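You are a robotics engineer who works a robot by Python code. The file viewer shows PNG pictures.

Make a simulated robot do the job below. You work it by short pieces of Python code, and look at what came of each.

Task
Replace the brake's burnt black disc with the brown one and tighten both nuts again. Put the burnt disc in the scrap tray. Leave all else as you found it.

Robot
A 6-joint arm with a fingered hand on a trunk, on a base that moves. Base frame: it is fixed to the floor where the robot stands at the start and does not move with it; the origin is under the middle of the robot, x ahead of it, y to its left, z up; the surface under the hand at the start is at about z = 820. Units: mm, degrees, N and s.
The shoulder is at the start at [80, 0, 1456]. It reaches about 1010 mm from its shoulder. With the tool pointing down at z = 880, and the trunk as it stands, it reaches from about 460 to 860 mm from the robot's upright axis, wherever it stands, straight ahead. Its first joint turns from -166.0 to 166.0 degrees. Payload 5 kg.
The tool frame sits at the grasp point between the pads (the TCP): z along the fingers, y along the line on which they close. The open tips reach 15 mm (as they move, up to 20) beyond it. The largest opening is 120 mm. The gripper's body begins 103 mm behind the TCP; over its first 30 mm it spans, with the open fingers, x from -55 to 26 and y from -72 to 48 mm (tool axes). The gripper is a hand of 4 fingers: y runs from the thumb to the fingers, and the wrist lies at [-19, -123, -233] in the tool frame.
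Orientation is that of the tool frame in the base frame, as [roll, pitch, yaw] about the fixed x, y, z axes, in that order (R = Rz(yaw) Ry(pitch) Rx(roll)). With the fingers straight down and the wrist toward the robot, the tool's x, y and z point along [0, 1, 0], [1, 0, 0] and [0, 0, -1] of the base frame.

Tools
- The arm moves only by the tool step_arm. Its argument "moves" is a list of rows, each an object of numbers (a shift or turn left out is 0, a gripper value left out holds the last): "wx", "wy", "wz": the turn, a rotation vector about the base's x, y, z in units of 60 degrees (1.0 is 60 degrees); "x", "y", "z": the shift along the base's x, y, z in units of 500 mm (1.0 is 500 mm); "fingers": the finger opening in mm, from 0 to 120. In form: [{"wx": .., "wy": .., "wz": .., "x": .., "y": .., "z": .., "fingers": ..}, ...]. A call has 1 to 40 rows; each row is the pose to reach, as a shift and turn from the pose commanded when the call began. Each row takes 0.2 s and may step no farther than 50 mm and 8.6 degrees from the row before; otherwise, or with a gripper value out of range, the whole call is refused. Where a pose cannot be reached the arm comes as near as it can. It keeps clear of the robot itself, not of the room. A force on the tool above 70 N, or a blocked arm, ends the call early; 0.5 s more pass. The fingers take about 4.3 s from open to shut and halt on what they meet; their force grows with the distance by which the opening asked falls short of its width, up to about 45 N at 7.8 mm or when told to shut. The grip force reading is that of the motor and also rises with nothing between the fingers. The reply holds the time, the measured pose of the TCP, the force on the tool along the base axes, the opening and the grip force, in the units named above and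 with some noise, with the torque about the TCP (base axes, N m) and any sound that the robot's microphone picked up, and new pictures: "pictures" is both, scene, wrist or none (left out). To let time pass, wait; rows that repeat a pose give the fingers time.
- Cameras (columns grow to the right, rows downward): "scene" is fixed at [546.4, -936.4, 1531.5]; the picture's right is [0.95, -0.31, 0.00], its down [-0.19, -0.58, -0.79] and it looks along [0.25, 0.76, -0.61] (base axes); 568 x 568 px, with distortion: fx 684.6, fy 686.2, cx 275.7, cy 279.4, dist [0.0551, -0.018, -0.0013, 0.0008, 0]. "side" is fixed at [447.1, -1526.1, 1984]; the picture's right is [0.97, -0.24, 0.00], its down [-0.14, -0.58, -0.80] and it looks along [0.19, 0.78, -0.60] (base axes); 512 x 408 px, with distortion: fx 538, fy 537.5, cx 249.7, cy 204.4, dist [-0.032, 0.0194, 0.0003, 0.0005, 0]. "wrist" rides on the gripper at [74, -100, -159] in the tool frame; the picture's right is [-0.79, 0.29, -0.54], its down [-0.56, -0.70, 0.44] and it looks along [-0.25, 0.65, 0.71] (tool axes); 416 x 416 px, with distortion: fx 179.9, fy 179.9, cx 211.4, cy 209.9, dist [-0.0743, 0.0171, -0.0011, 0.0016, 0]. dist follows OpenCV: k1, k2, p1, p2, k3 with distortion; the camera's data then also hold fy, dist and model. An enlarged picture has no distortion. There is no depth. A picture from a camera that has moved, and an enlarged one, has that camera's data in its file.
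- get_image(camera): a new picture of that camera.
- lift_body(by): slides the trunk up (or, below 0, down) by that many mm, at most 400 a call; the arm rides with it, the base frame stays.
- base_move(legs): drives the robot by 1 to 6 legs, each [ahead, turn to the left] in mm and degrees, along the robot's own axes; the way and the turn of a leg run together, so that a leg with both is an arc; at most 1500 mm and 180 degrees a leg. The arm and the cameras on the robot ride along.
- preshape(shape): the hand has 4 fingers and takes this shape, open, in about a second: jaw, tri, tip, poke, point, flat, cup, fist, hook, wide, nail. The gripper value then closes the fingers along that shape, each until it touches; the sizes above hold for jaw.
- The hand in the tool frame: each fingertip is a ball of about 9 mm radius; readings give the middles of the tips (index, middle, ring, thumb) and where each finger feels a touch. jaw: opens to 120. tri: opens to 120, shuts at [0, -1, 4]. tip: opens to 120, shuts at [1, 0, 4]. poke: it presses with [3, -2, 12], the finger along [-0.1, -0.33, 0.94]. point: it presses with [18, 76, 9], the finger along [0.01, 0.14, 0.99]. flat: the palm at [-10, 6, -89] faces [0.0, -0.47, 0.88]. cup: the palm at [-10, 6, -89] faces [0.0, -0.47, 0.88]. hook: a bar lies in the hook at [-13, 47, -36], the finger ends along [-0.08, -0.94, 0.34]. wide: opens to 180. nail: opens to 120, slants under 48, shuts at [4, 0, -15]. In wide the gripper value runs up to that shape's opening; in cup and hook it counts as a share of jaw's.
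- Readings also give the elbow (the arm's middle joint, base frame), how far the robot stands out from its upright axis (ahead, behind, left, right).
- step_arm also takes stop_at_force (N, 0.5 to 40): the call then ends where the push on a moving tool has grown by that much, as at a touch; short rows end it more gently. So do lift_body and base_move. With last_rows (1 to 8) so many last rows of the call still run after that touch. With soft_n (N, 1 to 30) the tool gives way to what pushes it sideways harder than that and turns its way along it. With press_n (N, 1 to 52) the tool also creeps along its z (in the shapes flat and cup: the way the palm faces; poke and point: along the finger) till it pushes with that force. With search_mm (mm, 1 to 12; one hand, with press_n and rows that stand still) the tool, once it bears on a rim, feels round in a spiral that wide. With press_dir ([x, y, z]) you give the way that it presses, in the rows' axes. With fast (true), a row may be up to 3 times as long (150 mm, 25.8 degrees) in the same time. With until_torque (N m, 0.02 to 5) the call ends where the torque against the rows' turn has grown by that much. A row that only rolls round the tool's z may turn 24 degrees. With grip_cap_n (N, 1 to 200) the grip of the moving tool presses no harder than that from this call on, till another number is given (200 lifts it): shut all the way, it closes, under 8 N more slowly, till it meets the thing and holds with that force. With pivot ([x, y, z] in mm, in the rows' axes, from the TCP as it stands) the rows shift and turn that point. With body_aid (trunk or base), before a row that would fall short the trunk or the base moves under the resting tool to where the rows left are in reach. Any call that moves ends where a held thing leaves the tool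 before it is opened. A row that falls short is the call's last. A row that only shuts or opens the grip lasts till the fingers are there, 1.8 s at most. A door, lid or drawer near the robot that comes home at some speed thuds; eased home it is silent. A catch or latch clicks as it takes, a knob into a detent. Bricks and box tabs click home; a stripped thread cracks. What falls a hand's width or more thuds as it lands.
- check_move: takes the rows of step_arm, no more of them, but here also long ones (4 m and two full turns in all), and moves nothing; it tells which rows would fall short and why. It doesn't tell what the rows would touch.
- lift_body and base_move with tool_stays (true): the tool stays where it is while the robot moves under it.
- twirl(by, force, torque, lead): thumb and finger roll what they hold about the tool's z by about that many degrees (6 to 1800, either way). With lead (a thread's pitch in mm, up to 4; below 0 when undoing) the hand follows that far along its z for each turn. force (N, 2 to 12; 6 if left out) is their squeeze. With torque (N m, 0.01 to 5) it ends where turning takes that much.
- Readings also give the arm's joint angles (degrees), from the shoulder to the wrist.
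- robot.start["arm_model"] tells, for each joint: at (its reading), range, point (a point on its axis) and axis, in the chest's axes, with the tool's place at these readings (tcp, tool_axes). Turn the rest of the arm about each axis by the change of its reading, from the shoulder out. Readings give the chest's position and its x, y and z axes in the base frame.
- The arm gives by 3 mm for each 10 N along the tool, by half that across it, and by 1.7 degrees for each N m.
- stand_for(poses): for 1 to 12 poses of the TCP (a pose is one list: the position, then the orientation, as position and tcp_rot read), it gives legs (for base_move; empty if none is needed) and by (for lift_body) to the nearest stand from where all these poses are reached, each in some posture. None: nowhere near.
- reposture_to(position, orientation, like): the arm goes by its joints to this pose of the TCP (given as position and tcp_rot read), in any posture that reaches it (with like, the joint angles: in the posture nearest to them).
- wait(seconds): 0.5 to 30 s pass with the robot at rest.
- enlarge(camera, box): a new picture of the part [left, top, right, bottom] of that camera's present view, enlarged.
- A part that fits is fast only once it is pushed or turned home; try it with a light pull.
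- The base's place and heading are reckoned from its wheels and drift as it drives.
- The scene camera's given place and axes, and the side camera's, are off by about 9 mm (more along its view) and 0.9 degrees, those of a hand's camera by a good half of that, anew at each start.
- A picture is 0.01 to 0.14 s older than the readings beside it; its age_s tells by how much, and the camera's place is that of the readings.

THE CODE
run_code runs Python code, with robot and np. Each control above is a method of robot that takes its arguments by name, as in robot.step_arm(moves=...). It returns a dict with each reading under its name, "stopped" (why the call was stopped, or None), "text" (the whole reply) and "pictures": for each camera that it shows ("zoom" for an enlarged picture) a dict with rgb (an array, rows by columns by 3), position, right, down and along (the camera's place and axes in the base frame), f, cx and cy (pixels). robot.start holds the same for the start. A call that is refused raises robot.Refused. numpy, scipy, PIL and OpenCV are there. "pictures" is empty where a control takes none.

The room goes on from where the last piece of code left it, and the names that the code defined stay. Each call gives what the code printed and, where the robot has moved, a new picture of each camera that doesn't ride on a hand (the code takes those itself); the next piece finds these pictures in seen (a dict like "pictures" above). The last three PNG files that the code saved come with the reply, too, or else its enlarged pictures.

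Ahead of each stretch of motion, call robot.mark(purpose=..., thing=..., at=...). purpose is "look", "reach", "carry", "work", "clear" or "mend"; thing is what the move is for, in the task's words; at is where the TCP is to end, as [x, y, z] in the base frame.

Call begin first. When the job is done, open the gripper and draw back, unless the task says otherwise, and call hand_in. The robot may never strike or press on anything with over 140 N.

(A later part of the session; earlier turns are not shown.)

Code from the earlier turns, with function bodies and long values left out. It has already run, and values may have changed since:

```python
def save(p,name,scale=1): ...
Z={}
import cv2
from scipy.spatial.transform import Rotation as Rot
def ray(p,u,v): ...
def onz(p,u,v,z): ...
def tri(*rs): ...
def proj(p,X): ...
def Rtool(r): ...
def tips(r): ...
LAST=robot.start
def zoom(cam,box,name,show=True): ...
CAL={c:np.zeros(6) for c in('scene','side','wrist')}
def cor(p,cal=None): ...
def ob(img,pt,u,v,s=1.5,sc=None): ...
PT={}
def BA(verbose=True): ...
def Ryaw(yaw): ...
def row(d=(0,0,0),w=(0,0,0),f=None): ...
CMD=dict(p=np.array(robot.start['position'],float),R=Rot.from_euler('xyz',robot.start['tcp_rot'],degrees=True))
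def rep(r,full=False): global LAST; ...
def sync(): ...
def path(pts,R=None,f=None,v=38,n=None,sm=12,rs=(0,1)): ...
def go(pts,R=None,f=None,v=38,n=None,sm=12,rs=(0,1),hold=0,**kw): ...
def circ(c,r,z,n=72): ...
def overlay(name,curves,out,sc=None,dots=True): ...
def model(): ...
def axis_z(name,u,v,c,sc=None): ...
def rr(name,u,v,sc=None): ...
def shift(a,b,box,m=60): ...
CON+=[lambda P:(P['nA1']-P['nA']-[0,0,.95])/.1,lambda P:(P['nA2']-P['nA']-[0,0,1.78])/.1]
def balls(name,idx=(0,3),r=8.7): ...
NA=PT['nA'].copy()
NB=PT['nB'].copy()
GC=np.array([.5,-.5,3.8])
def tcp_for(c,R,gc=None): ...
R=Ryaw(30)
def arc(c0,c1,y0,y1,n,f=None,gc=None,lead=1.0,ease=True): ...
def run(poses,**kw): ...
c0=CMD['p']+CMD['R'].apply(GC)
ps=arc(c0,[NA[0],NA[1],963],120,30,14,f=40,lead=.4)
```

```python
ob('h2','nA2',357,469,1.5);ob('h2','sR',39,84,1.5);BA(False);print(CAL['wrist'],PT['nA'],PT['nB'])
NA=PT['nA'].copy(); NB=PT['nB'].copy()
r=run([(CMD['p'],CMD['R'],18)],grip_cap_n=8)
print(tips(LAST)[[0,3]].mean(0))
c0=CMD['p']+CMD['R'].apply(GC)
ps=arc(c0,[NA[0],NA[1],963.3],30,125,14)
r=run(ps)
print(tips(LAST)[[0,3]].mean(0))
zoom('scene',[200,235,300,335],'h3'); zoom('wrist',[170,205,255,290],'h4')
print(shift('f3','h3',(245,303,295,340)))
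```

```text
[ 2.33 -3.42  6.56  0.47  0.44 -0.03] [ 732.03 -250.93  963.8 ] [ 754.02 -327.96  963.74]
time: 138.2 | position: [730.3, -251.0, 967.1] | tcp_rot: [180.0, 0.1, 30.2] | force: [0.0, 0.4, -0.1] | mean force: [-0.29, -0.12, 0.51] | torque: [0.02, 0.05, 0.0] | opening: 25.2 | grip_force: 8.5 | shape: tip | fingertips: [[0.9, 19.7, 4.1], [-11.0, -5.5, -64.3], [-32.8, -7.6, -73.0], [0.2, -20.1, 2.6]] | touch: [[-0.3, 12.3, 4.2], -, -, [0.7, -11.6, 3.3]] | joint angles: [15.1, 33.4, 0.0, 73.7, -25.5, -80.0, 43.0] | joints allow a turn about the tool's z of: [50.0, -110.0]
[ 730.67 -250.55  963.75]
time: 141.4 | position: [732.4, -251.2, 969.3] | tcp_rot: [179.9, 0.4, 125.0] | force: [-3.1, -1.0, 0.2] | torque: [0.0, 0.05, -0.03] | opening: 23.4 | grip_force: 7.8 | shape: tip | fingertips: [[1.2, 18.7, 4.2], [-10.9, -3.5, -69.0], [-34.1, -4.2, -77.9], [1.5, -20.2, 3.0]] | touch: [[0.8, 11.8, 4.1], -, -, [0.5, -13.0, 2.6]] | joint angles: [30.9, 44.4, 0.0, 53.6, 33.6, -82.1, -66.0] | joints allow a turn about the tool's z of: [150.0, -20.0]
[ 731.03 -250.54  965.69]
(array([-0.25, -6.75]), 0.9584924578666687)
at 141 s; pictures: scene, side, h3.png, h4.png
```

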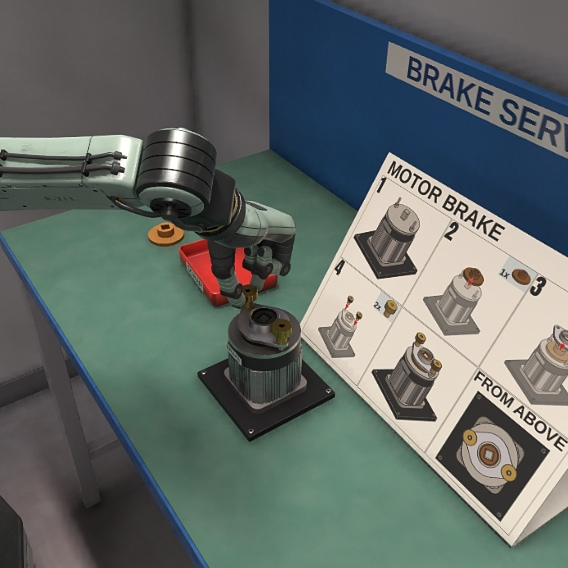

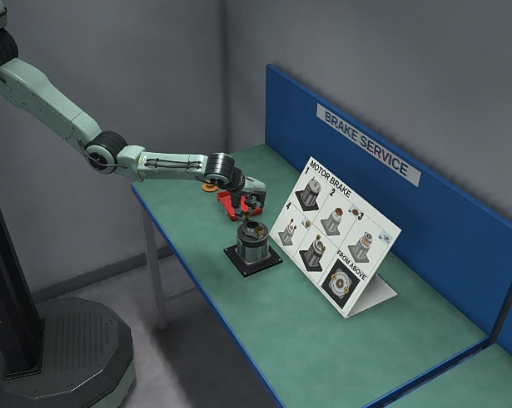

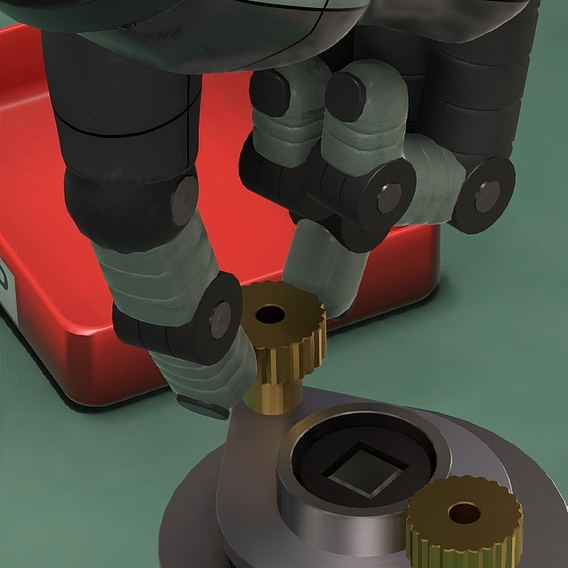

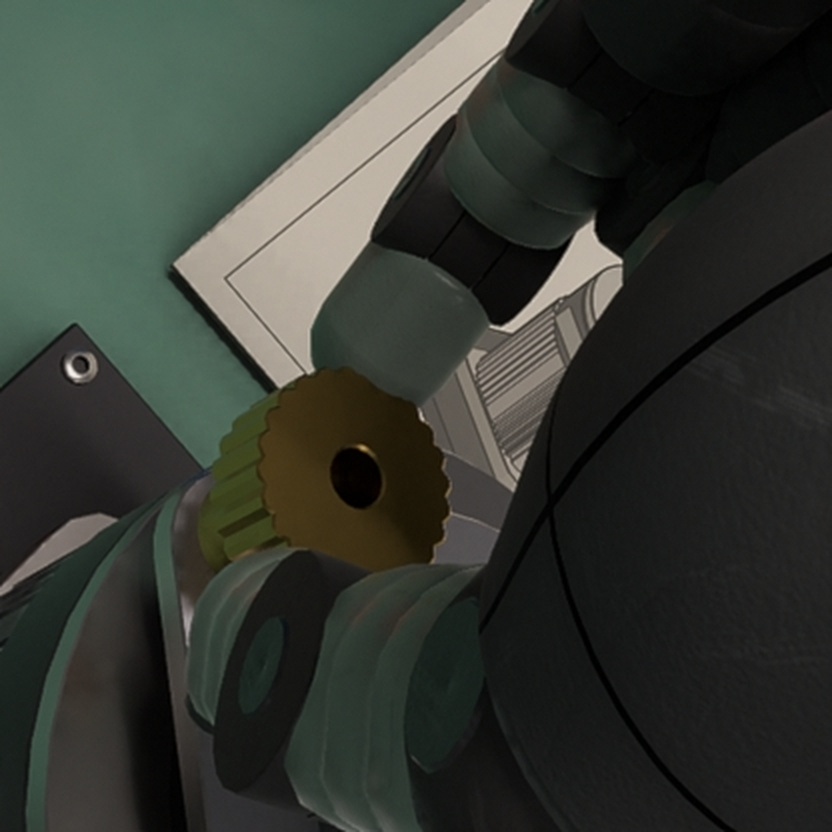

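```python
VERB=True
def rep(r,full=False):
    global LAST
    LAST={k:v for k,v in r.items() if k!='pictures'}
    skip=('elbow','trunk travel','robot x','stands out','chest','joints allow','shape')
    if not VERB: skip+=('fingertips','joint angles')
    print(' | '.join(l for l in r['text'].split('\n') if full or not l.startswith(skip)))
    if r['stopped']: print('STOPPED:',r['stopped'])
    return r
def gcz(): return CMD['p']+CMD['R'].apply(GC)
def cyaw(): return CMD['R'].as_euler('xyz',degrees=True)[2]
def nut_rise(which,name='tmp',show=False):
    zoom('scene',[200,235,300,335],name,show)
    box,c,N=((250,308,290,335),(270,321),NA) if which=='A' else ((444,499,484,527),(464,513),NB)
    A=cv2.cvtColor(np.array(Z['f3']['rgb']).astype(np.uint8),cv2.COLOR_RGB2BGR);B=cv2.cvtColor(np.array(Z[name]['rgb']).astype(np.uint8),cv2.COLOR_RGB2BGR)
    l,t,r_,b_=box;k=6
    tp=cv2.resize(A[t:b_,l:r_],None,fx=k,fy=k,interpolation=cv2.INTER_CUBIC);se=cv2.resize(B[t-90:b_+8,l-20:r_+20],None,fx=k,fy=k,interpolation=cv2.INTER_CUBIC)
    M=cv2.matchTemplate(se,tp,cv2.TM_CCOEFF_NORMED);_,mx,_,loc=cv2.minMaxLoc(M);d=np.array(loc)/k-[20,90]
    a=axis_z('f3',*c,N)[0];b,e=axis_z(name,c[0]+d[0],c[1]+d[1],N)
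    dx=d[0]-(proj(cor('f3'),[N[0],N[1],b[2]])[0]-proj(cor('f3'),[N[0],N[1],a[2]])[0])
    return b[2]-a[2],dx*.23,mx
def undo_stroke(xy,top,y0,y1,pull=1.5,cap=8,fast=True):
    z=max(962.8,top-5.5); c=[xy[0],xy[1],z]; c1=[xy[0],xy[1],z+(y1-y0)/360+pull]
    for step in ((15,6.7) if fast else (6.7,)):
        n0=int(np.ceil(abs(cyaw()-y0)/step)); n1=int(np.ceil(abs(y1-y0)/step))
        back=[(CMD['p'],CMD['R'],36)]+arc(gcz(),c,cyaw(),y0,n0,lead=.6)
        back+=[(back[-1][0],back[-1][1],18)]
        fw=arc(c,c1,y0,y1,n1); fw+=[fw[-1]]
        try:
            if len(back+fw)<=40: return run(back+fw,grip_cap_n=cap)
            r=run(back,grip_cap_n=cap)
            return r if r['stopped'] else run(fw)
        except robot.Refused as e: print('refused',e)
XA=(731.1,-250.7)
rise=nut_rise('A');print(rise)
for k in range(2):
    r=undo_stroke(XA,964+rise[0],-5,125)
    new=nut_rise('A','h5',True);print(new)
    ok=abs(new[0]-rise[0]-.36)<.3 and abs(new[1])<.3 and not r['stopped']; rise=new
    if not ok: break
zoom('wrist',[170,205,255,290],'h6')
```

```text
(np.float64(2.0435814999229933), np.float64(-0.030735077517527538), 0.9594593048095703)
time: 148.2 | position: [731.9, -250.9, 969.0] | tcp_rot: [179.8, 0.2, 125.1] | force: [2.7, -1.0, -1.2] | torque: [-0.01, -0.04, 0.0] | opening: 21.8 | grip_force: 8.3 | fingertips: [[1.6, 18.2, 5.0], [-10.9, -3.5, -69.0], [-32.7, -6.3, -77.7], [1.5, -20.2, 3.0]] | touch: [[0.6, 11.8, 4.7], -, -, [0.5, -12.5, 2.6]] | joint angles: [31.0, 44.4, 0.0, 53.8, 33.8, -82.4, -66.0]
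(np.float64(2.391405381457389), np.float64(-0.0229046571166624), 0.9655090570449829)
time: 155.2 | position: [732.2, -250.5, 969.1] | tcp_rot: [179.7, 0.3, 125.5] | force: [1.9, 0.7, -1.7] | torque: [-0.01, 0.0, 0.02] | opening: 19.5 | grip_force: 8.9 | fingertips: [[1.6, 18.2, 5.0], [-10.9, -3.5, -69.0], [-33.2, -4.9, -78.2], [-0.9, -21.3, 3.3]] | touch: [[1.3, 11.3, 5.1], -, -, [1.3, -14.7, 2.8]] | joint angles: [31.0, 44.5, 0.0, 53.6, 34.0, -82.5, -66.4]
(np.float64(2.7390650846360813), np.float64(-0.015074227728490649), 0.9436071515083313)
at 155 s; pictures: scene, side, h5.png, h6.png
```

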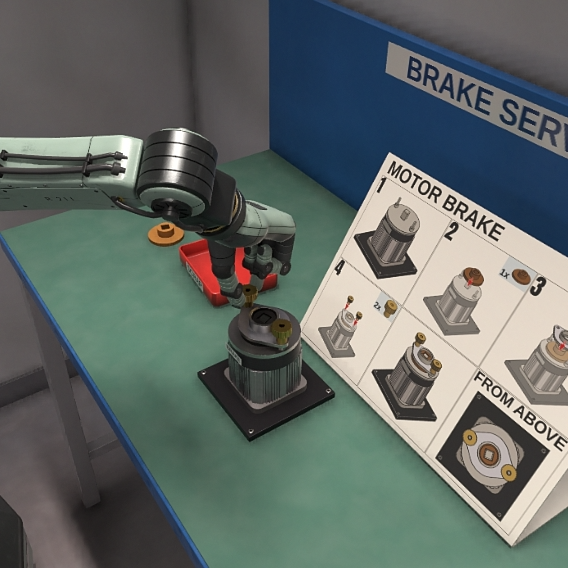

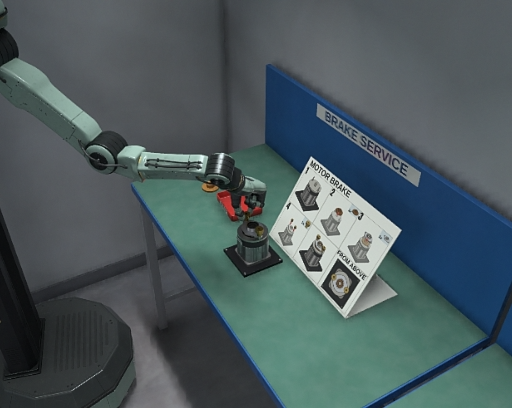

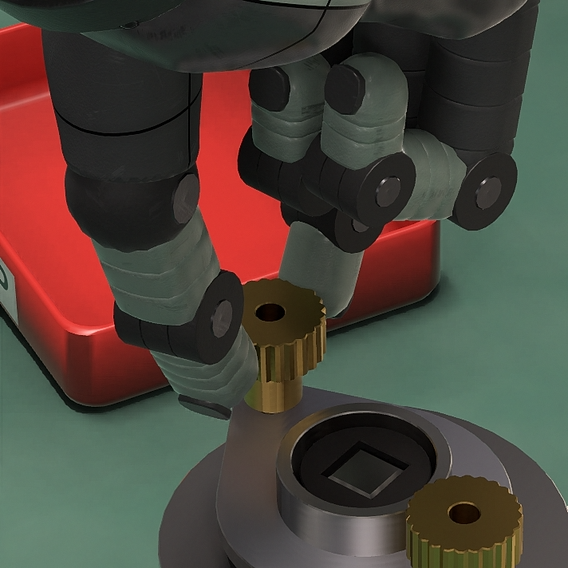

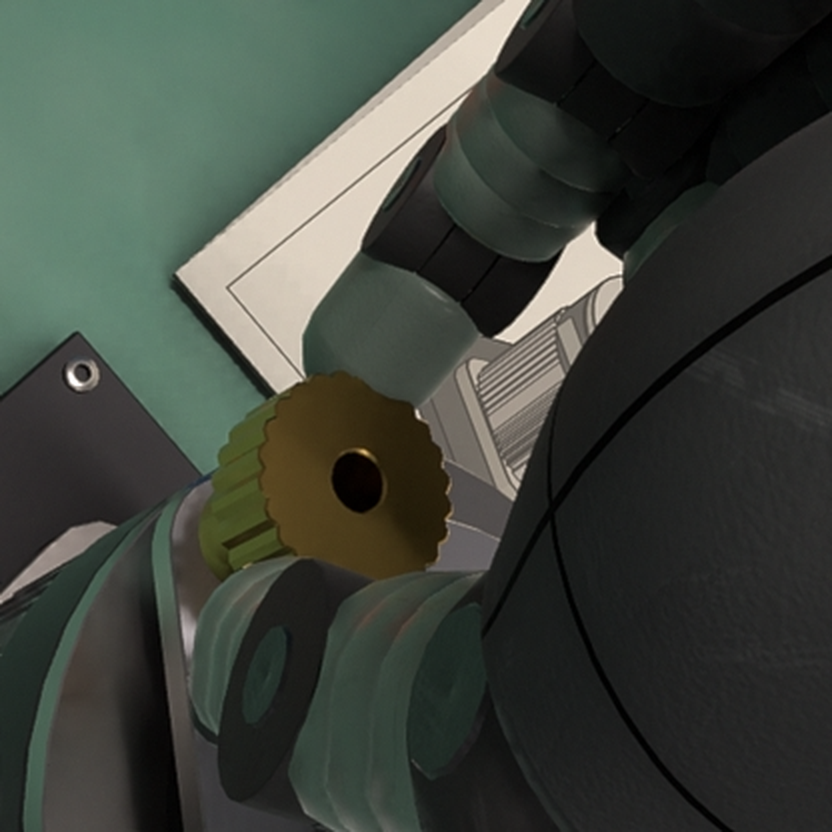

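```python
VERB=False
for k in range(10):
    r=undo_stroke(XA,964+rise[0],-10,125,pull=1.8)
    new=nut_rise('A','h5',True);print(np.array(new))
    ok=abs(new[0]-rise[0]-.37)<.25 and abs(new[1])<.25 and not r['stopped'] and r['force'][2]<-.5; rise=new
    if not ok: break
zoom('wrist',[170,205,255,290],'h6')
```

```text
time: 162.0 | position: [733.0, -250.8, 968.7] | tcp_rot: [179.9, 0.4, 125.5] | force: [1.0, -0.9, -1.8] | torque: [-0.03, 0.0, -0.06] | opening: 21.0 | grip_force: 7.7 | touch: [[1.8, 11.9, 5.3], -, -, [-0.8, -12.0, 2.8]]
[ 3.14 -0.01  0.95]
time: 169.0 | position: [732.6, -251.2, 968.0] | tcp_rot: [-179.9, 0.2, 125.2] | force: [-0.5, -1.7, -1.8] | torque: [0.02, 0.0, 0.02] | opening: 21.5 | grip_force: 7.9 | touch: [[1.0, 12.6, 5.0], -, -, [1.7, -13.0, 3.5]]
[3.48 0.   0.96]
time: 175.8 | position: [732.5, -251.2, 968.1] | tcp_rot: [179.8, 0.2, 125.1] | force: [0.3, -1.8, -2.9] | torque: [0.01, -0.01, -0.04] | opening: 23.3 | grip_force: 7.7 | touch: [[1.2, 12.7, 4.9], -, -, [1.0, -13.1, 3.5]]
[ 3.83 -0.03  0.96]
time: 182.8 | position: [732.1, -251.6, 970.0] | tcp_rot: [179.7, 0.2, 125.1] | force: [0.2, -1.2, 0.4] | torque: [0.0, -0.01, -0.03] | opening: 23.7 | grip_force: 7.8 | touch: [[0.2, 12.2, 3.5], -, -, [-0.8, -11.4, 3.1]]
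[6.69 0.27 0.93]
at 183 s; pictures: scene, side, h5.png, h6.png
```

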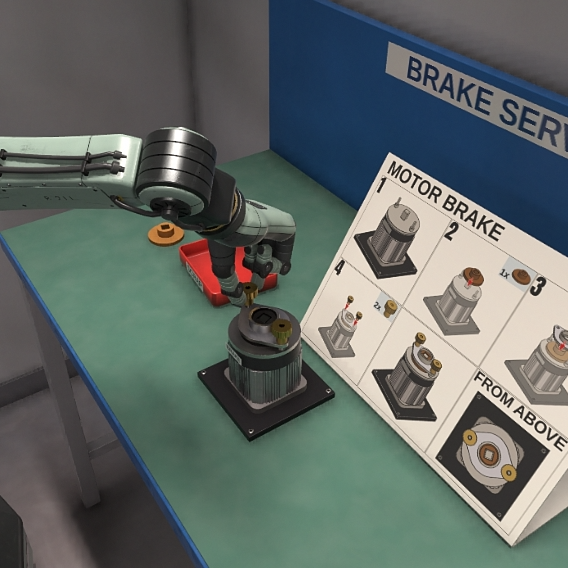

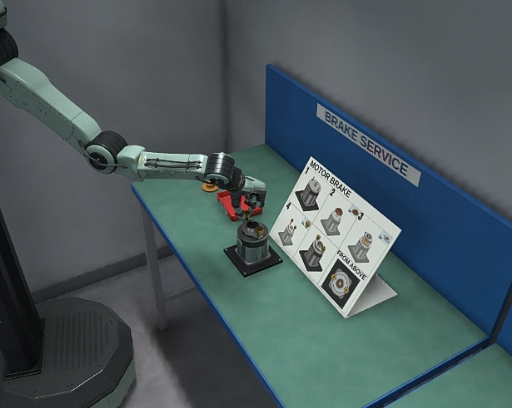

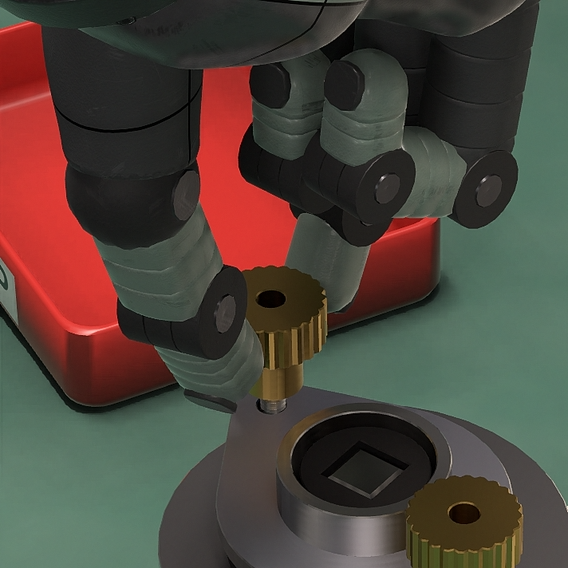

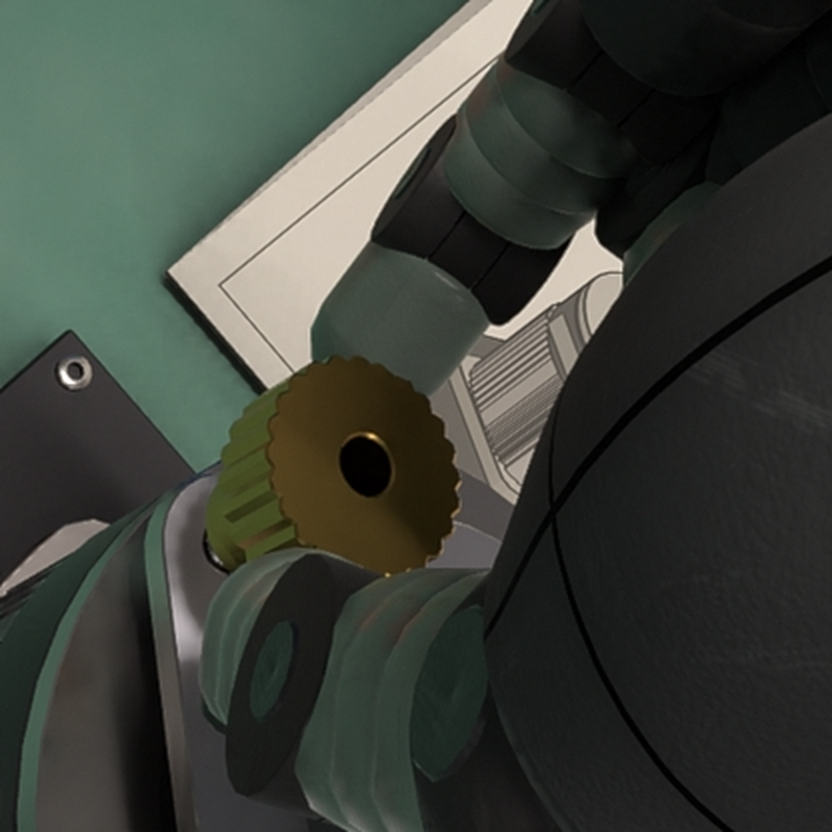

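```python
VERB=True
SA=np.array([645,-150.])
robot.mark(purpose='carry',thing='first nut',at=[645,-150,845])
r=go([CMD['p']+[0,0,16]],n=4,stop_at_force=5)
zoom('scene',[200,235,300,335],'i1'); zoom('wrist',[170,205,255,290],'i2',False)
if not r['stopped']:
    p=CMD['p']
    r=go([p+[0,0,10],[690,-198,985],[SA[0],SA[1],930],[SA[0],SA[1],853]],R=Ryaw(90),rs=(0.05,.8))
    u=proj(cor('S0'),[SA[0],SA[1],840]); zoom('scene',[u[0]-48,u[1]-48,u[0]+48,u[1]+48],'i3'); zoom('wrist',[170,205,255,290],'i4')
```

```text
time: 184.0 | position: [732.5, -250.2, 984.8] | tcp_rot: [179.7, 0.3, 125.0] | force: [-1.2, 0.4, -1.0] | torque: [-0.02, 0.03, -0.01] | opening: 23.8 | grip_force: 8.8 | fingertips: [[1.2, 18.9, 4.6], [-10.9, -3.5, -69.0], [-33.3, -4.9, -77.6], [0.7, -19.9, 2.6]] | touch: [[0.8, 12.7, 4.2], -, -, [0.1, -12.0, 2.8]] | joint angles: [31.0, 44.5, 0.0, 56.3, 33.7, -84.5, -64.5]
time: 186.2 | position: [644.1, -149.3, 852.2] | tcp_rot: [180.0, 0.0, 90.5] | force: [0.4, 0.2, -1.2] | torque: [0.03, -0.02, -0.01] | opening: 23.4 | grip_force: 8.1 | fingertips: [[1.2, 18.9, 4.6], [-10.9, -3.5, -69.0], [-33.3, -4.9, -77.6], [0.7, -19.9, 2.6]] | touch: [[1.0, 11.7, 3.3], -, -, [-0.1, -11.3, 3.2]] | joint angles: [21.1, 13.4, 0.0, 85.9, 14.3, -65.0, -23.6]
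at 186 s; pictures: scene, side, i1.png, i3.png, i4.png
```

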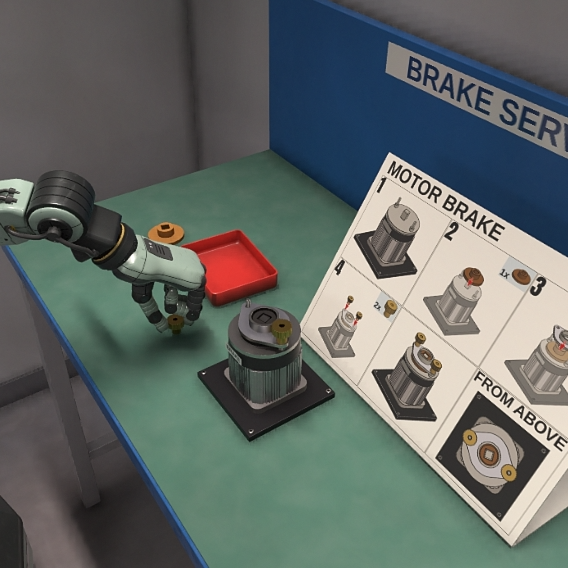

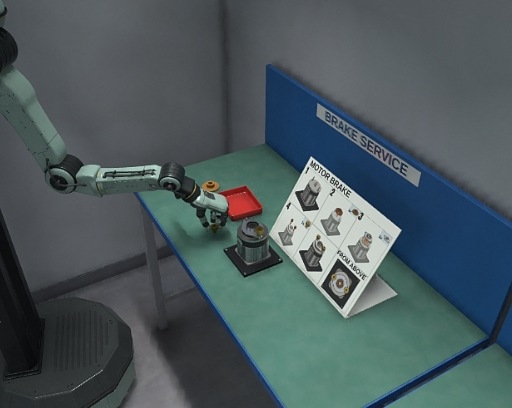

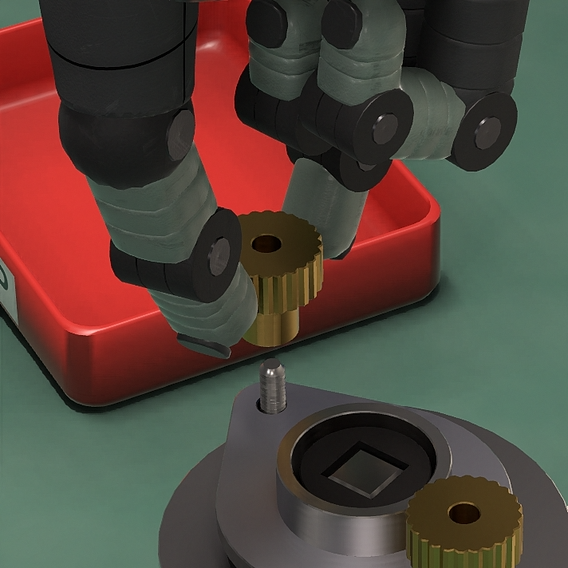

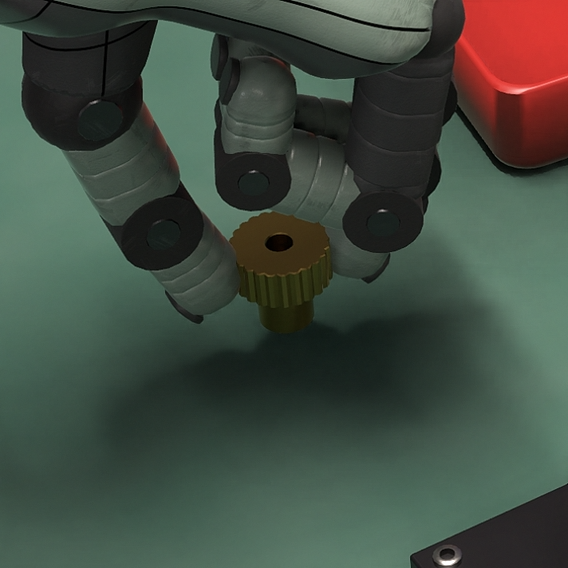

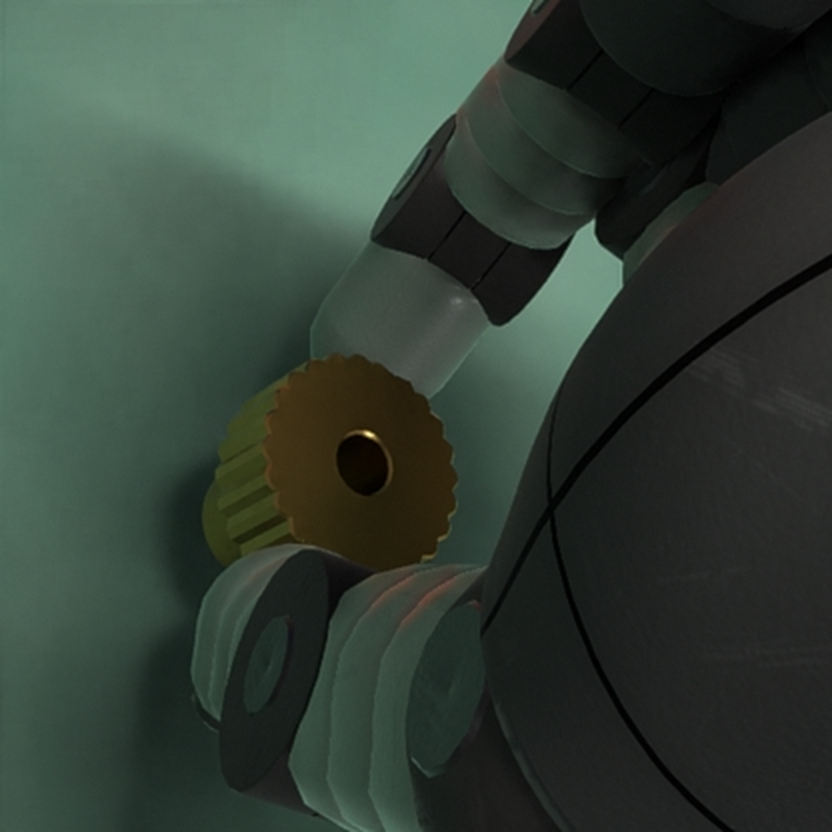

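```python
def line(d,step,f=None):
    d=np.array(d,float);n=int(np.ceil(np.linalg.norm(d)/step)); return [(CMD['p']+d*i/n,CMD['R'],f) for i in range(1,n+1)]
def zs(X,name,h=48,show=True,cam='scene'):
    p=cor('S0') if cam=='scene' else cor('D0')
    u=proj(p,X); return zoom(cam,[round(u[0])-h,round(u[1])-h,round(u[0])+h,round(u[1])+h],name,show)
D0=robot.start['pictures']['side'];D0['cam']='side';Z['D0']=D0
WB=[170,205,255,290]
r=run(line([0,0,-13],1.5),stop_at_force=2)
zs([SA[0],SA[1],840],'i5'); zoom('wrist',WB,'i6')
```

```text
time: 188.7 | position: [645.0, -151.3, 842.9] | tcp_rot: [179.9, -0.1, 90.0] | force: [-0.4, -0.7, 0.5] | torque: [0.02, -0.03, 0.0] | opening: 23.7 | grip_force: 8.5 | fingertips: [[1.2, 18.9, 4.6], [-10.9, -3.5, -69.0], [-33.3, -4.9, -77.6], [0.7, -19.9, 2.6]] | touch: [[1.1, 11.5, 4.2], -, -, [-0.7, -12.4, 2.9]] | joint angles: [21.0, 13.3, 0.0, 84.4, 14.1, -63.2, -23.4] | stopped in row 9: the force on the tool changed by as much as was asked; the commanded pose now lies on the row's line, as far along as the tool got
STOPPED: stopped in row 9: the force on the tool changed by as much as was asked; the commanded pose now lies on the row's line, as far along as the tool got
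at 189 s; pictures: scene, side, i5.png, i6.png
```

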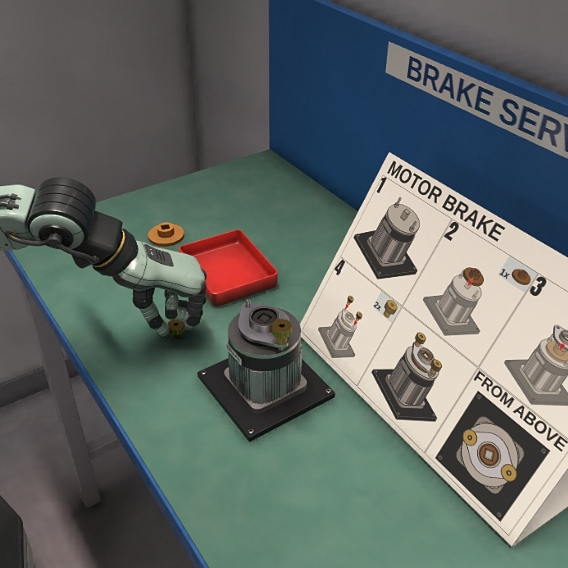

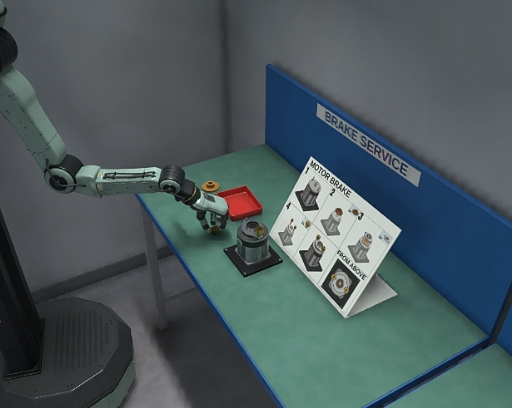

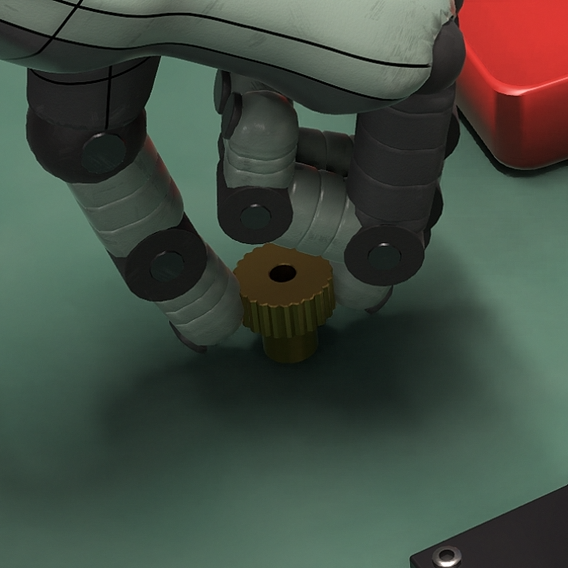

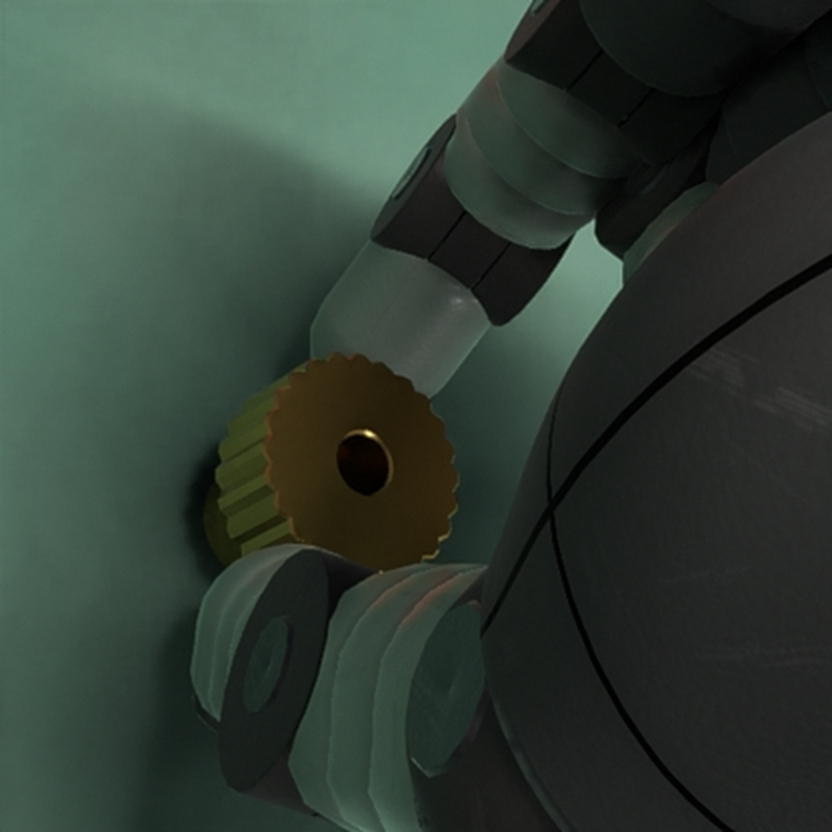

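```python
def run(poses,**kw):
    p0=CMD['p'].copy();R0=CMD['R']
    rows=[row(p-p0,(R*R0.inv()).as_rotvec(degrees=True),f) for p,R,f in poses]
    r=rep(robot.step_arm(moves=rows,**kw))
    if r['stopped'] and "row's line" in r['text']:
        m=np.array(r['position']);Rm=Rot.from_euler('xyz',r['tcp_rot'],degrees=True)
        P=[(p0,R0)]+[(np.array(p,float),R) for p,R,f in poses];best=None
        for (a,Ra),(b,Rb) in zip(P[:-1],P[1:]):
            dw=(Rb*Ra.inv()).as_rotvec()
            for t in np.linspace(0,1,41):
                q=a+(b-a)*t;Rq=Rot.from_rotvec(dw*t)*Ra;e=np.sum((q-m)**2)+(np.degrees((Rq*Rm.inv()).magnitude())*3)**2
                if best is None or e<best[0]: best=(e,q,Rq)
        CMD['p'],CMD['R']=best[1],best[2]
    elif r['stopped'] or 'press_n' in kw or 'soft_n' in kw: sync()
    else: CMD['p']=np.array(poses[-1][0],float); CMD['R']=poses[-1][1]
    return r
def poses(pts,R=None,f=None,v=38,n=None,sm=12,rs=(0,1),hold=0):
    rows=path(pts,R,f,v,n,sm,rs); rows+=[rows[-1]]*hold
    return [(CMD['p']+500*np.array([q['x'],q['y'],q['z']]),Rot.from_rotvec(60*np.array([q['wx'],q['wy'],q['wz']]),degrees=True)*CMD['R'],q.get('fingers')) for q in rows]
def go(pts,R=None,f=None,v=38,n=None,sm=12,rs=(0,1),hold=0,**kw): return run(poses(pts,R,f,v,n,sm,rs,hold),**kw)
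def grip(f,**kw): return run([(CMD['p'],CMD['R'],f)],**kw)
CMD['p']=np.array([645,-150,842.9]);CMD['R']=Ryaw(90); PUT_A=CMD['p'].copy()
robot.mark(purpose='clear',thing='first nut',at=[645,-150,843])
grip(38)
zs([SA[0],SA[1],840],'i7'); zoom('wrist',WB,'i8',False)
XB=np.array(XA)+(NB-NA)[:2]; print(XB)
R=Ryaw(60); tg=tcp_for([XB[0],XB[1],959.5],R)
robot.mark(purpose='reach',thing='second nut',at=list(map(float,tg)))
r=go([[645,-150,930],[680,-215,1005],[tg[0],tg[1],1005],tg+[0,0,16]],R=R,rs=(.15,.9))
zoom('scene',[230,265,330,365],'j1'); zoom('wrist',WB,'j2')
```

```text
time: 190.3 | position: [645.1, -151.3, 842.6] | tcp_rot: [179.9, -0.1, 90.0] | force: [-0.4, 0.4, -0.2] | mean force: [-0.04, 0.15, 0.63] | torque: [0.03, -0.03, -0.03] | opening: 39.1 | grip_force: 0.2 | fingertips: [[0.6, 28.5, 4.6], [-11.3, -5.5, -57.8], [-33.2, -7.7, -65.4], [0.3, -28.7, 3.2]] | joint angles: [21.0, 13.3, 0.0, 84.4, 14.1, -63.2, -23.4]
[ 753.09 -327.73]
time: 193.7 | position: [753.1, -330.3, 978.6] | tcp_rot: [-179.8, 0.0, 60.5] | force: [-0.3, -0.1, 0.6] | torque: [0.01, 0.02, 0.0] | opening: 39.4 | grip_force: 0.0 | fingertips: [[0.6, 28.5, 4.6], [-11.9, -4.4, -56.0], [-33.2, -7.7, -65.4], [0.3, -28.7, 3.2]] | joint angles: [27.2, 39.1, 0.0, 65.3, -1.6, -67.6, 2.6]
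at 194 s; pictures: scene, side, i7.png, j1.png, j2.png
```

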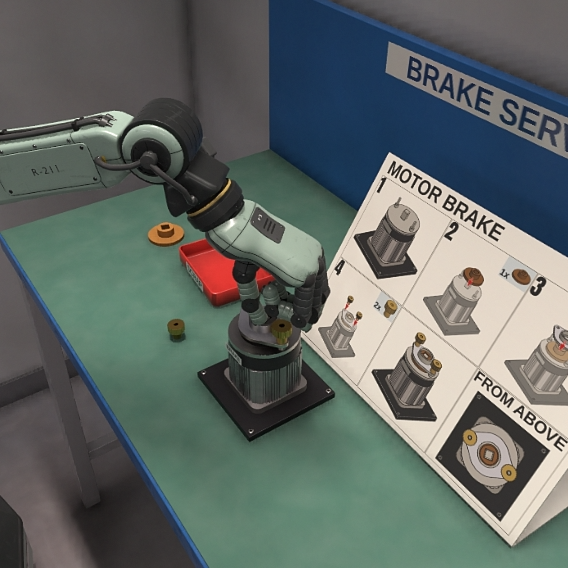

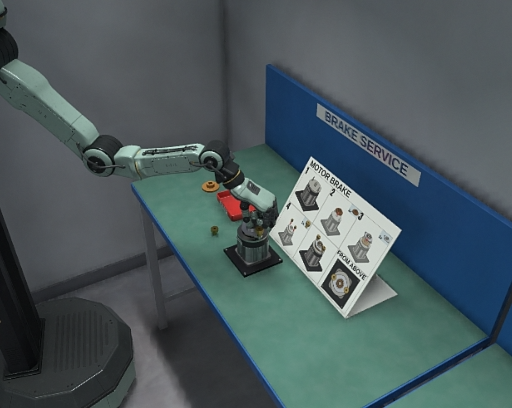

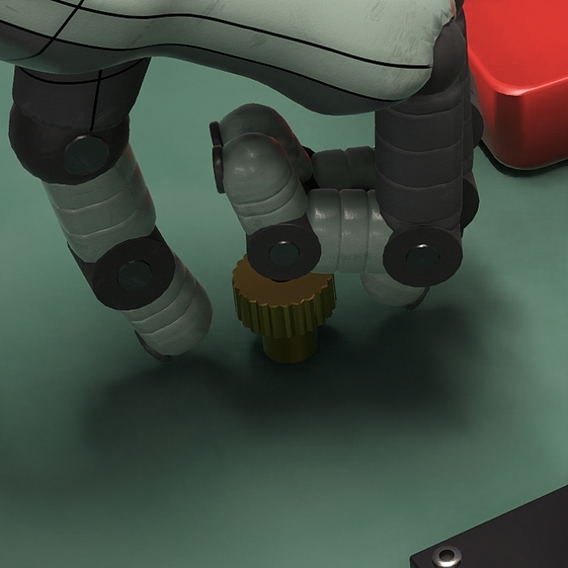

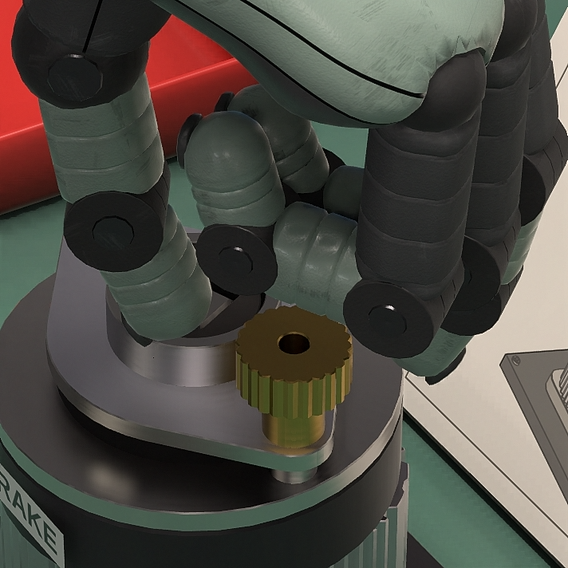

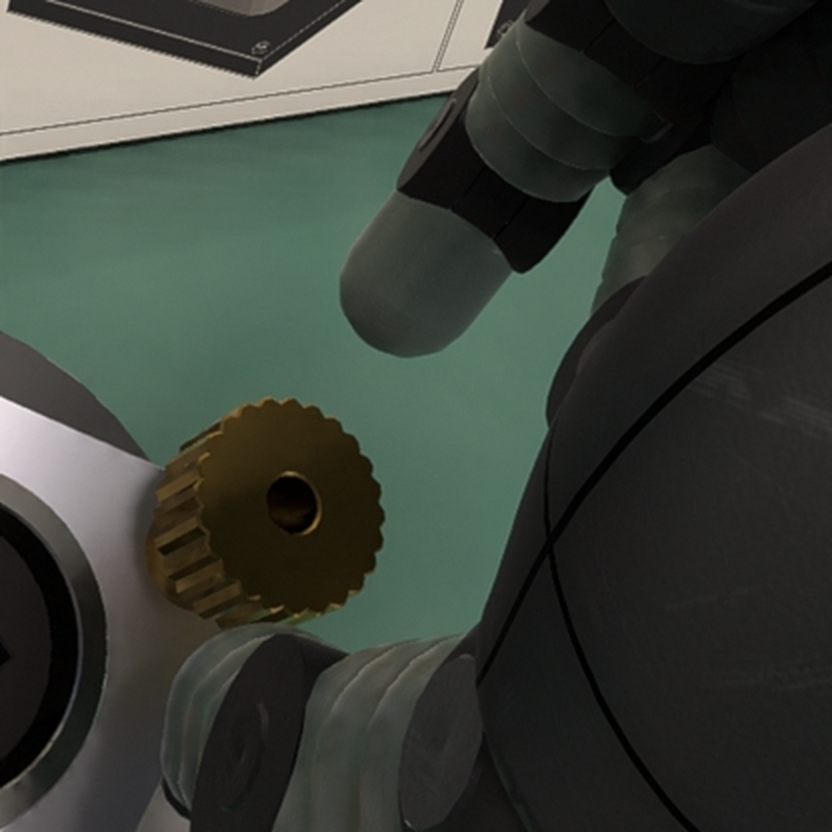

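```python
def wz(name,u,v,z):
    o,d=rr(name,u,v); return o+d*(z-o[2])/d[2]
def intool(name,X):
    r=Z[name]['r']; return Rtool(r).T@(np.array(X)-np.array(r['position']))
print('B',wz('j2',294,503,964),tri(rr('j2',294,503),rr('j1',293,343)))
X,e=tri(rr('i6',364,461),rr('i5',283,273));print('held nut',X,e,intool('i6',X))
X,e=tri(rr('h6',367,464),rr('h5',270,298));print('held nut',X,e,intool('h6',X))
print('stud A top',axis_z('i1',271.5,363,NA))
r=go([tg],n=3)
r=grip(14,grip_cap_n=20)
zoom('wrist',WB,'j3')
print(tips(LAST)[[0,3]].mean(0))
c=gcz()
ps=arc(c,c,60,68,2); r=run(ps+[ps[-1]])
zoom('scene',[230,265,330,365],'j4'); zoom('wrist',WB,'j5')
```

```text
B [ 753.75 -326.6   964.  ] (array([ 754.03, -327.2 ,  963.02]), [0.0210154180119124, 0.021015418012023147])
held nut [ 645.61 -148.47  842.74] [0.030585426450183265, 0.030585426450335677] [2.83 0.61 0.17]
held nut [ 731.73 -249.97  969.26] [0.7063706794902329, 0.7063706794903686] [1.55 0.64 0.74]
stud A top (array([ 731.96, -250.91,  951.08]), [0.07543247119961884, 0.07543247119950583])
time: 194.6 | position: [752.1, -329.0, 963.2] | tcp_rot: [-179.9, 0.0, 60.5] | force: [-0.4, 0.1, -0.1] | torque: [0.02, 0.01, -0.01] | opening: 39.4 | grip_force: 0.1 | fingertips: [[0.6, 28.5, 4.6], [-11.9, -4.4, -56.0], [-33.2, -7.7, -65.4], [0.3, -28.7, 3.2]] | joint angles: [27.2, 38.7, 0.0, 63.6, -1.6, -65.3, 2.6]
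time: 195.9 | position: [751.8, -329.3, 963.3] | tcp_rot: [-179.9, 0.1, 60.4] | force: [-0.1, 0.2, -0.5] | mean force: [-0.19, -0.25, -0.26] | torque: [-0.04, 0.0, -0.02] | opening: 21.8 | grip_force: 19.8 | fingertips: [[2.0, 17.8, 4.9], [-10.2, -4.5, -64.6], [-33.6, -7.3, -73.0], [-0.1, -18.9, 3.4]] | touch: [[1.7, 13.2, 5.7], -, -, [-0.5, -11.5, 2.3]] | joint angles: [27.2, 38.6, 0.0, 63.6, -1.6, -65.3, 2.7]
[ 751.78 -328.21  959.15]
time: 196.8 | position: [753.0, -329.3, 964.1] | tcp_rot: [179.9, 0.2, 68.1] | force: [-1.7, -1.5, 0.2] | torque: [-0.01, 0.01, 0.01] | opening: 20.7 | grip_force: 20.1 | fingertips: [[1.8, 18.3, 4.8], [-11.4, -2.6, -68.7], [-34.2, -5.3, -77.8], [-0.6, -20.0, 2.4]] | touch: [[1.6, 11.8, 3.5], -, -, [0.1, -13.4, 2.9]] | joint angles: [28.6, 39.3, 0.0, 62.4, 4.3, -64.9, -7.3]
at 197 s; pictures: scene, side, j3.png, j4.png, j5.png
```

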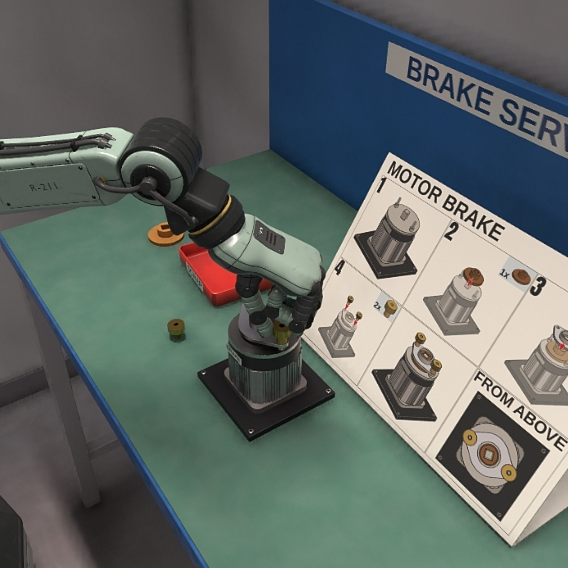

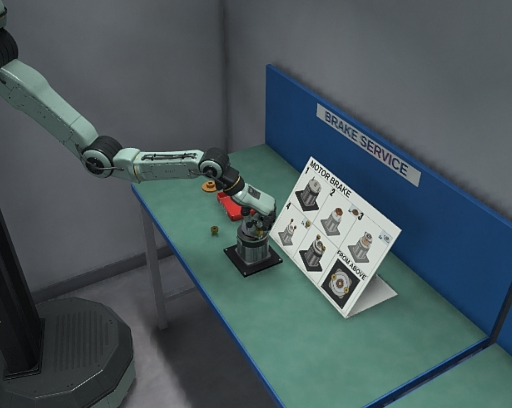

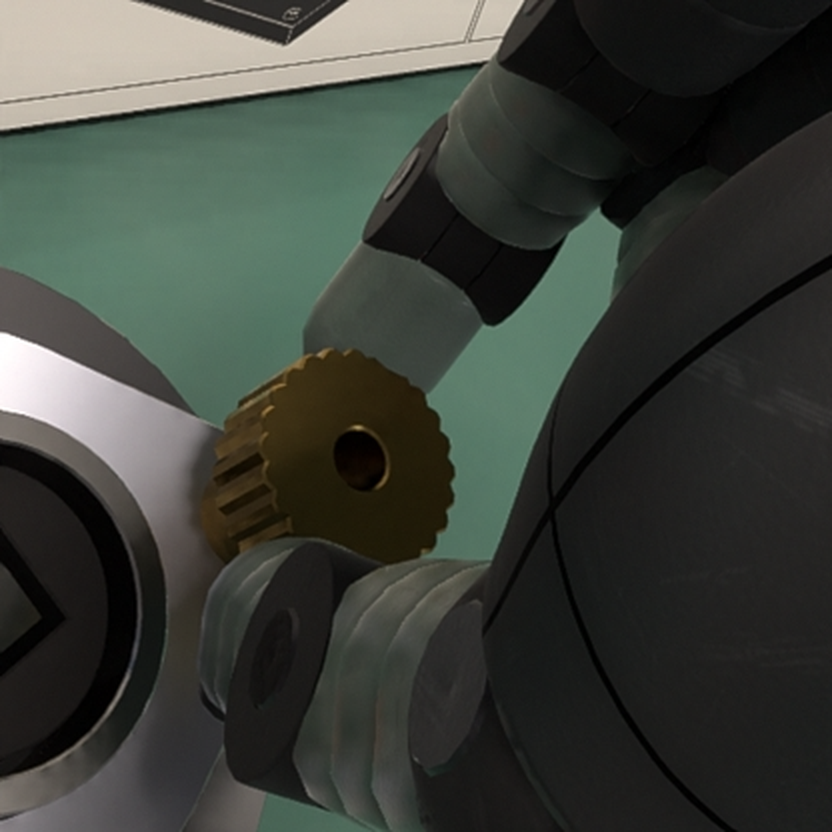

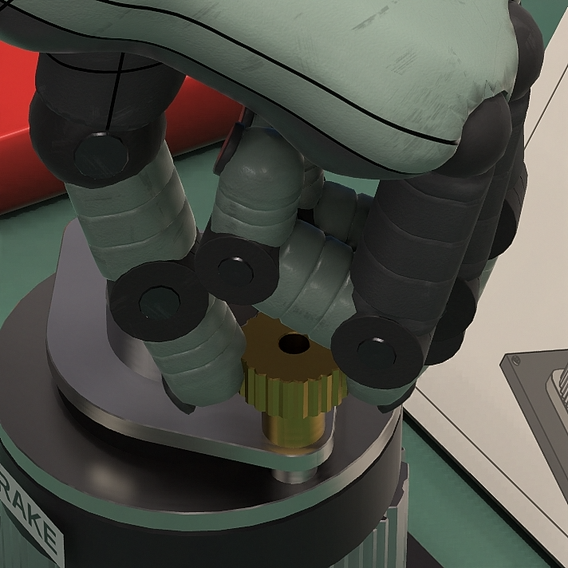

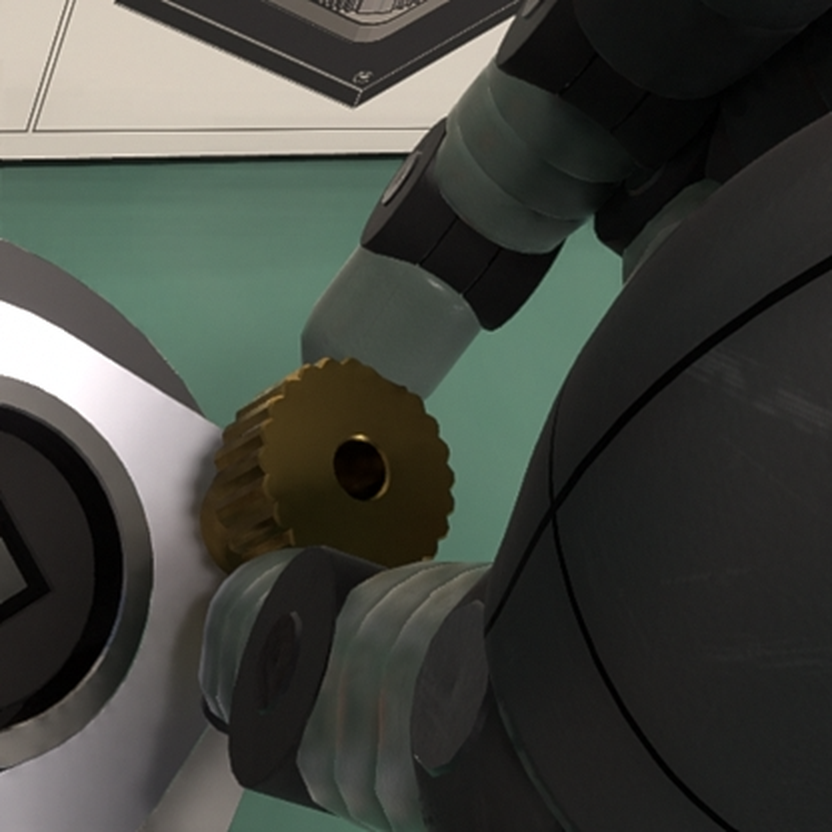

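```python
VERB=False
robot.mark(purpose='work',thing='second nut',at=[753,-328,970])
def undo_stroke(xy,top,y0,y1,pull=1.5,cap=8,zmin=961.3):
    z=max(zmin,top-5.5); c=[xy[0],xy[1],z]; c1=[xy[0],xy[1],z+(y1-y0)/360+pull]
    n0=int(np.ceil(abs(cyaw()-y0)/15)); n1=int(np.ceil(abs(y1-y0)/15))
    back=[(CMD['p'],CMD['R'],36)]+arc(gcz(),c,cyaw(),y0,n0,lead=.5)
    back+=[(back[-1][0],back[-1][1],18)]
    fw=arc(c,c1,y0,y1,n1); fw+=[fw[-1]]
    return run(back+fw,grip_cap_n=cap)
XB=np.array([752.9,-327.8])
c=gcz(); r=run(arc(c,[XB[0],XB[1],c[2]+.1],68,108,4),grip_cap_n=10)
rise=nut_rise('B','k1',True);print(np.array(rise))
for k,y0 in enumerate((25,0)):
    r=undo_stroke(XB,964+rise[0],y0,108,pull=0.3)
    new=nut_rise('B','k2',True);print(np.array(new))
    ok=abs(new[0]-rise[0]-(108-y0)/360)<.2 and not r['stopped']; rise=new
    if not ok: break
zoom('wrist',WB,'k3')
```

```text
time: 198.2 | position: [753.0, -329.5, 964.1] | tcp_rot: [179.6, 0.3, 108.4] | force: [0.7, -1.9, 0.4] | torque: [-0.03, 0.0, 0.01] | opening: 22.0 | grip_force: 10.1 | touch: [[1.3, 13.8, 5.1], -, -, [0.5, -12.0, 2.6]]
[ 0.15 -0.04  0.93]
time: 203.1 | position: [752.7, -329.0, 966.3] | tcp_rot: [179.9, 0.5, 108.2] | force: [1.1, 1.2, 0.6] | torque: [0.0, -0.02, -0.02] | opening: 23.0 | grip_force: 7.7 | touch: [[1.7, 12.7, 5.0], -, -, [-1.5, -13.6, 3.5]]
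[ 0.34 -0.04  0.93]
time: 209.7 | position: [752.7, -329.0, 966.1] | tcp_rot: [179.5, 0.1, 108.0] | force: [1.4, -0.8, 0.2] | torque: [0.03, -0.03, -0.03] | opening: 23.0 | grip_force: 3.5 | touch: [[1.2, 12.8, 5.2], -, -, [-1.4, -11.4, 3.0]]
[ 0.63 -0.04  0.94]
at 210 s; pictures: scene, side, k1.png, k2.png, k3.png
```

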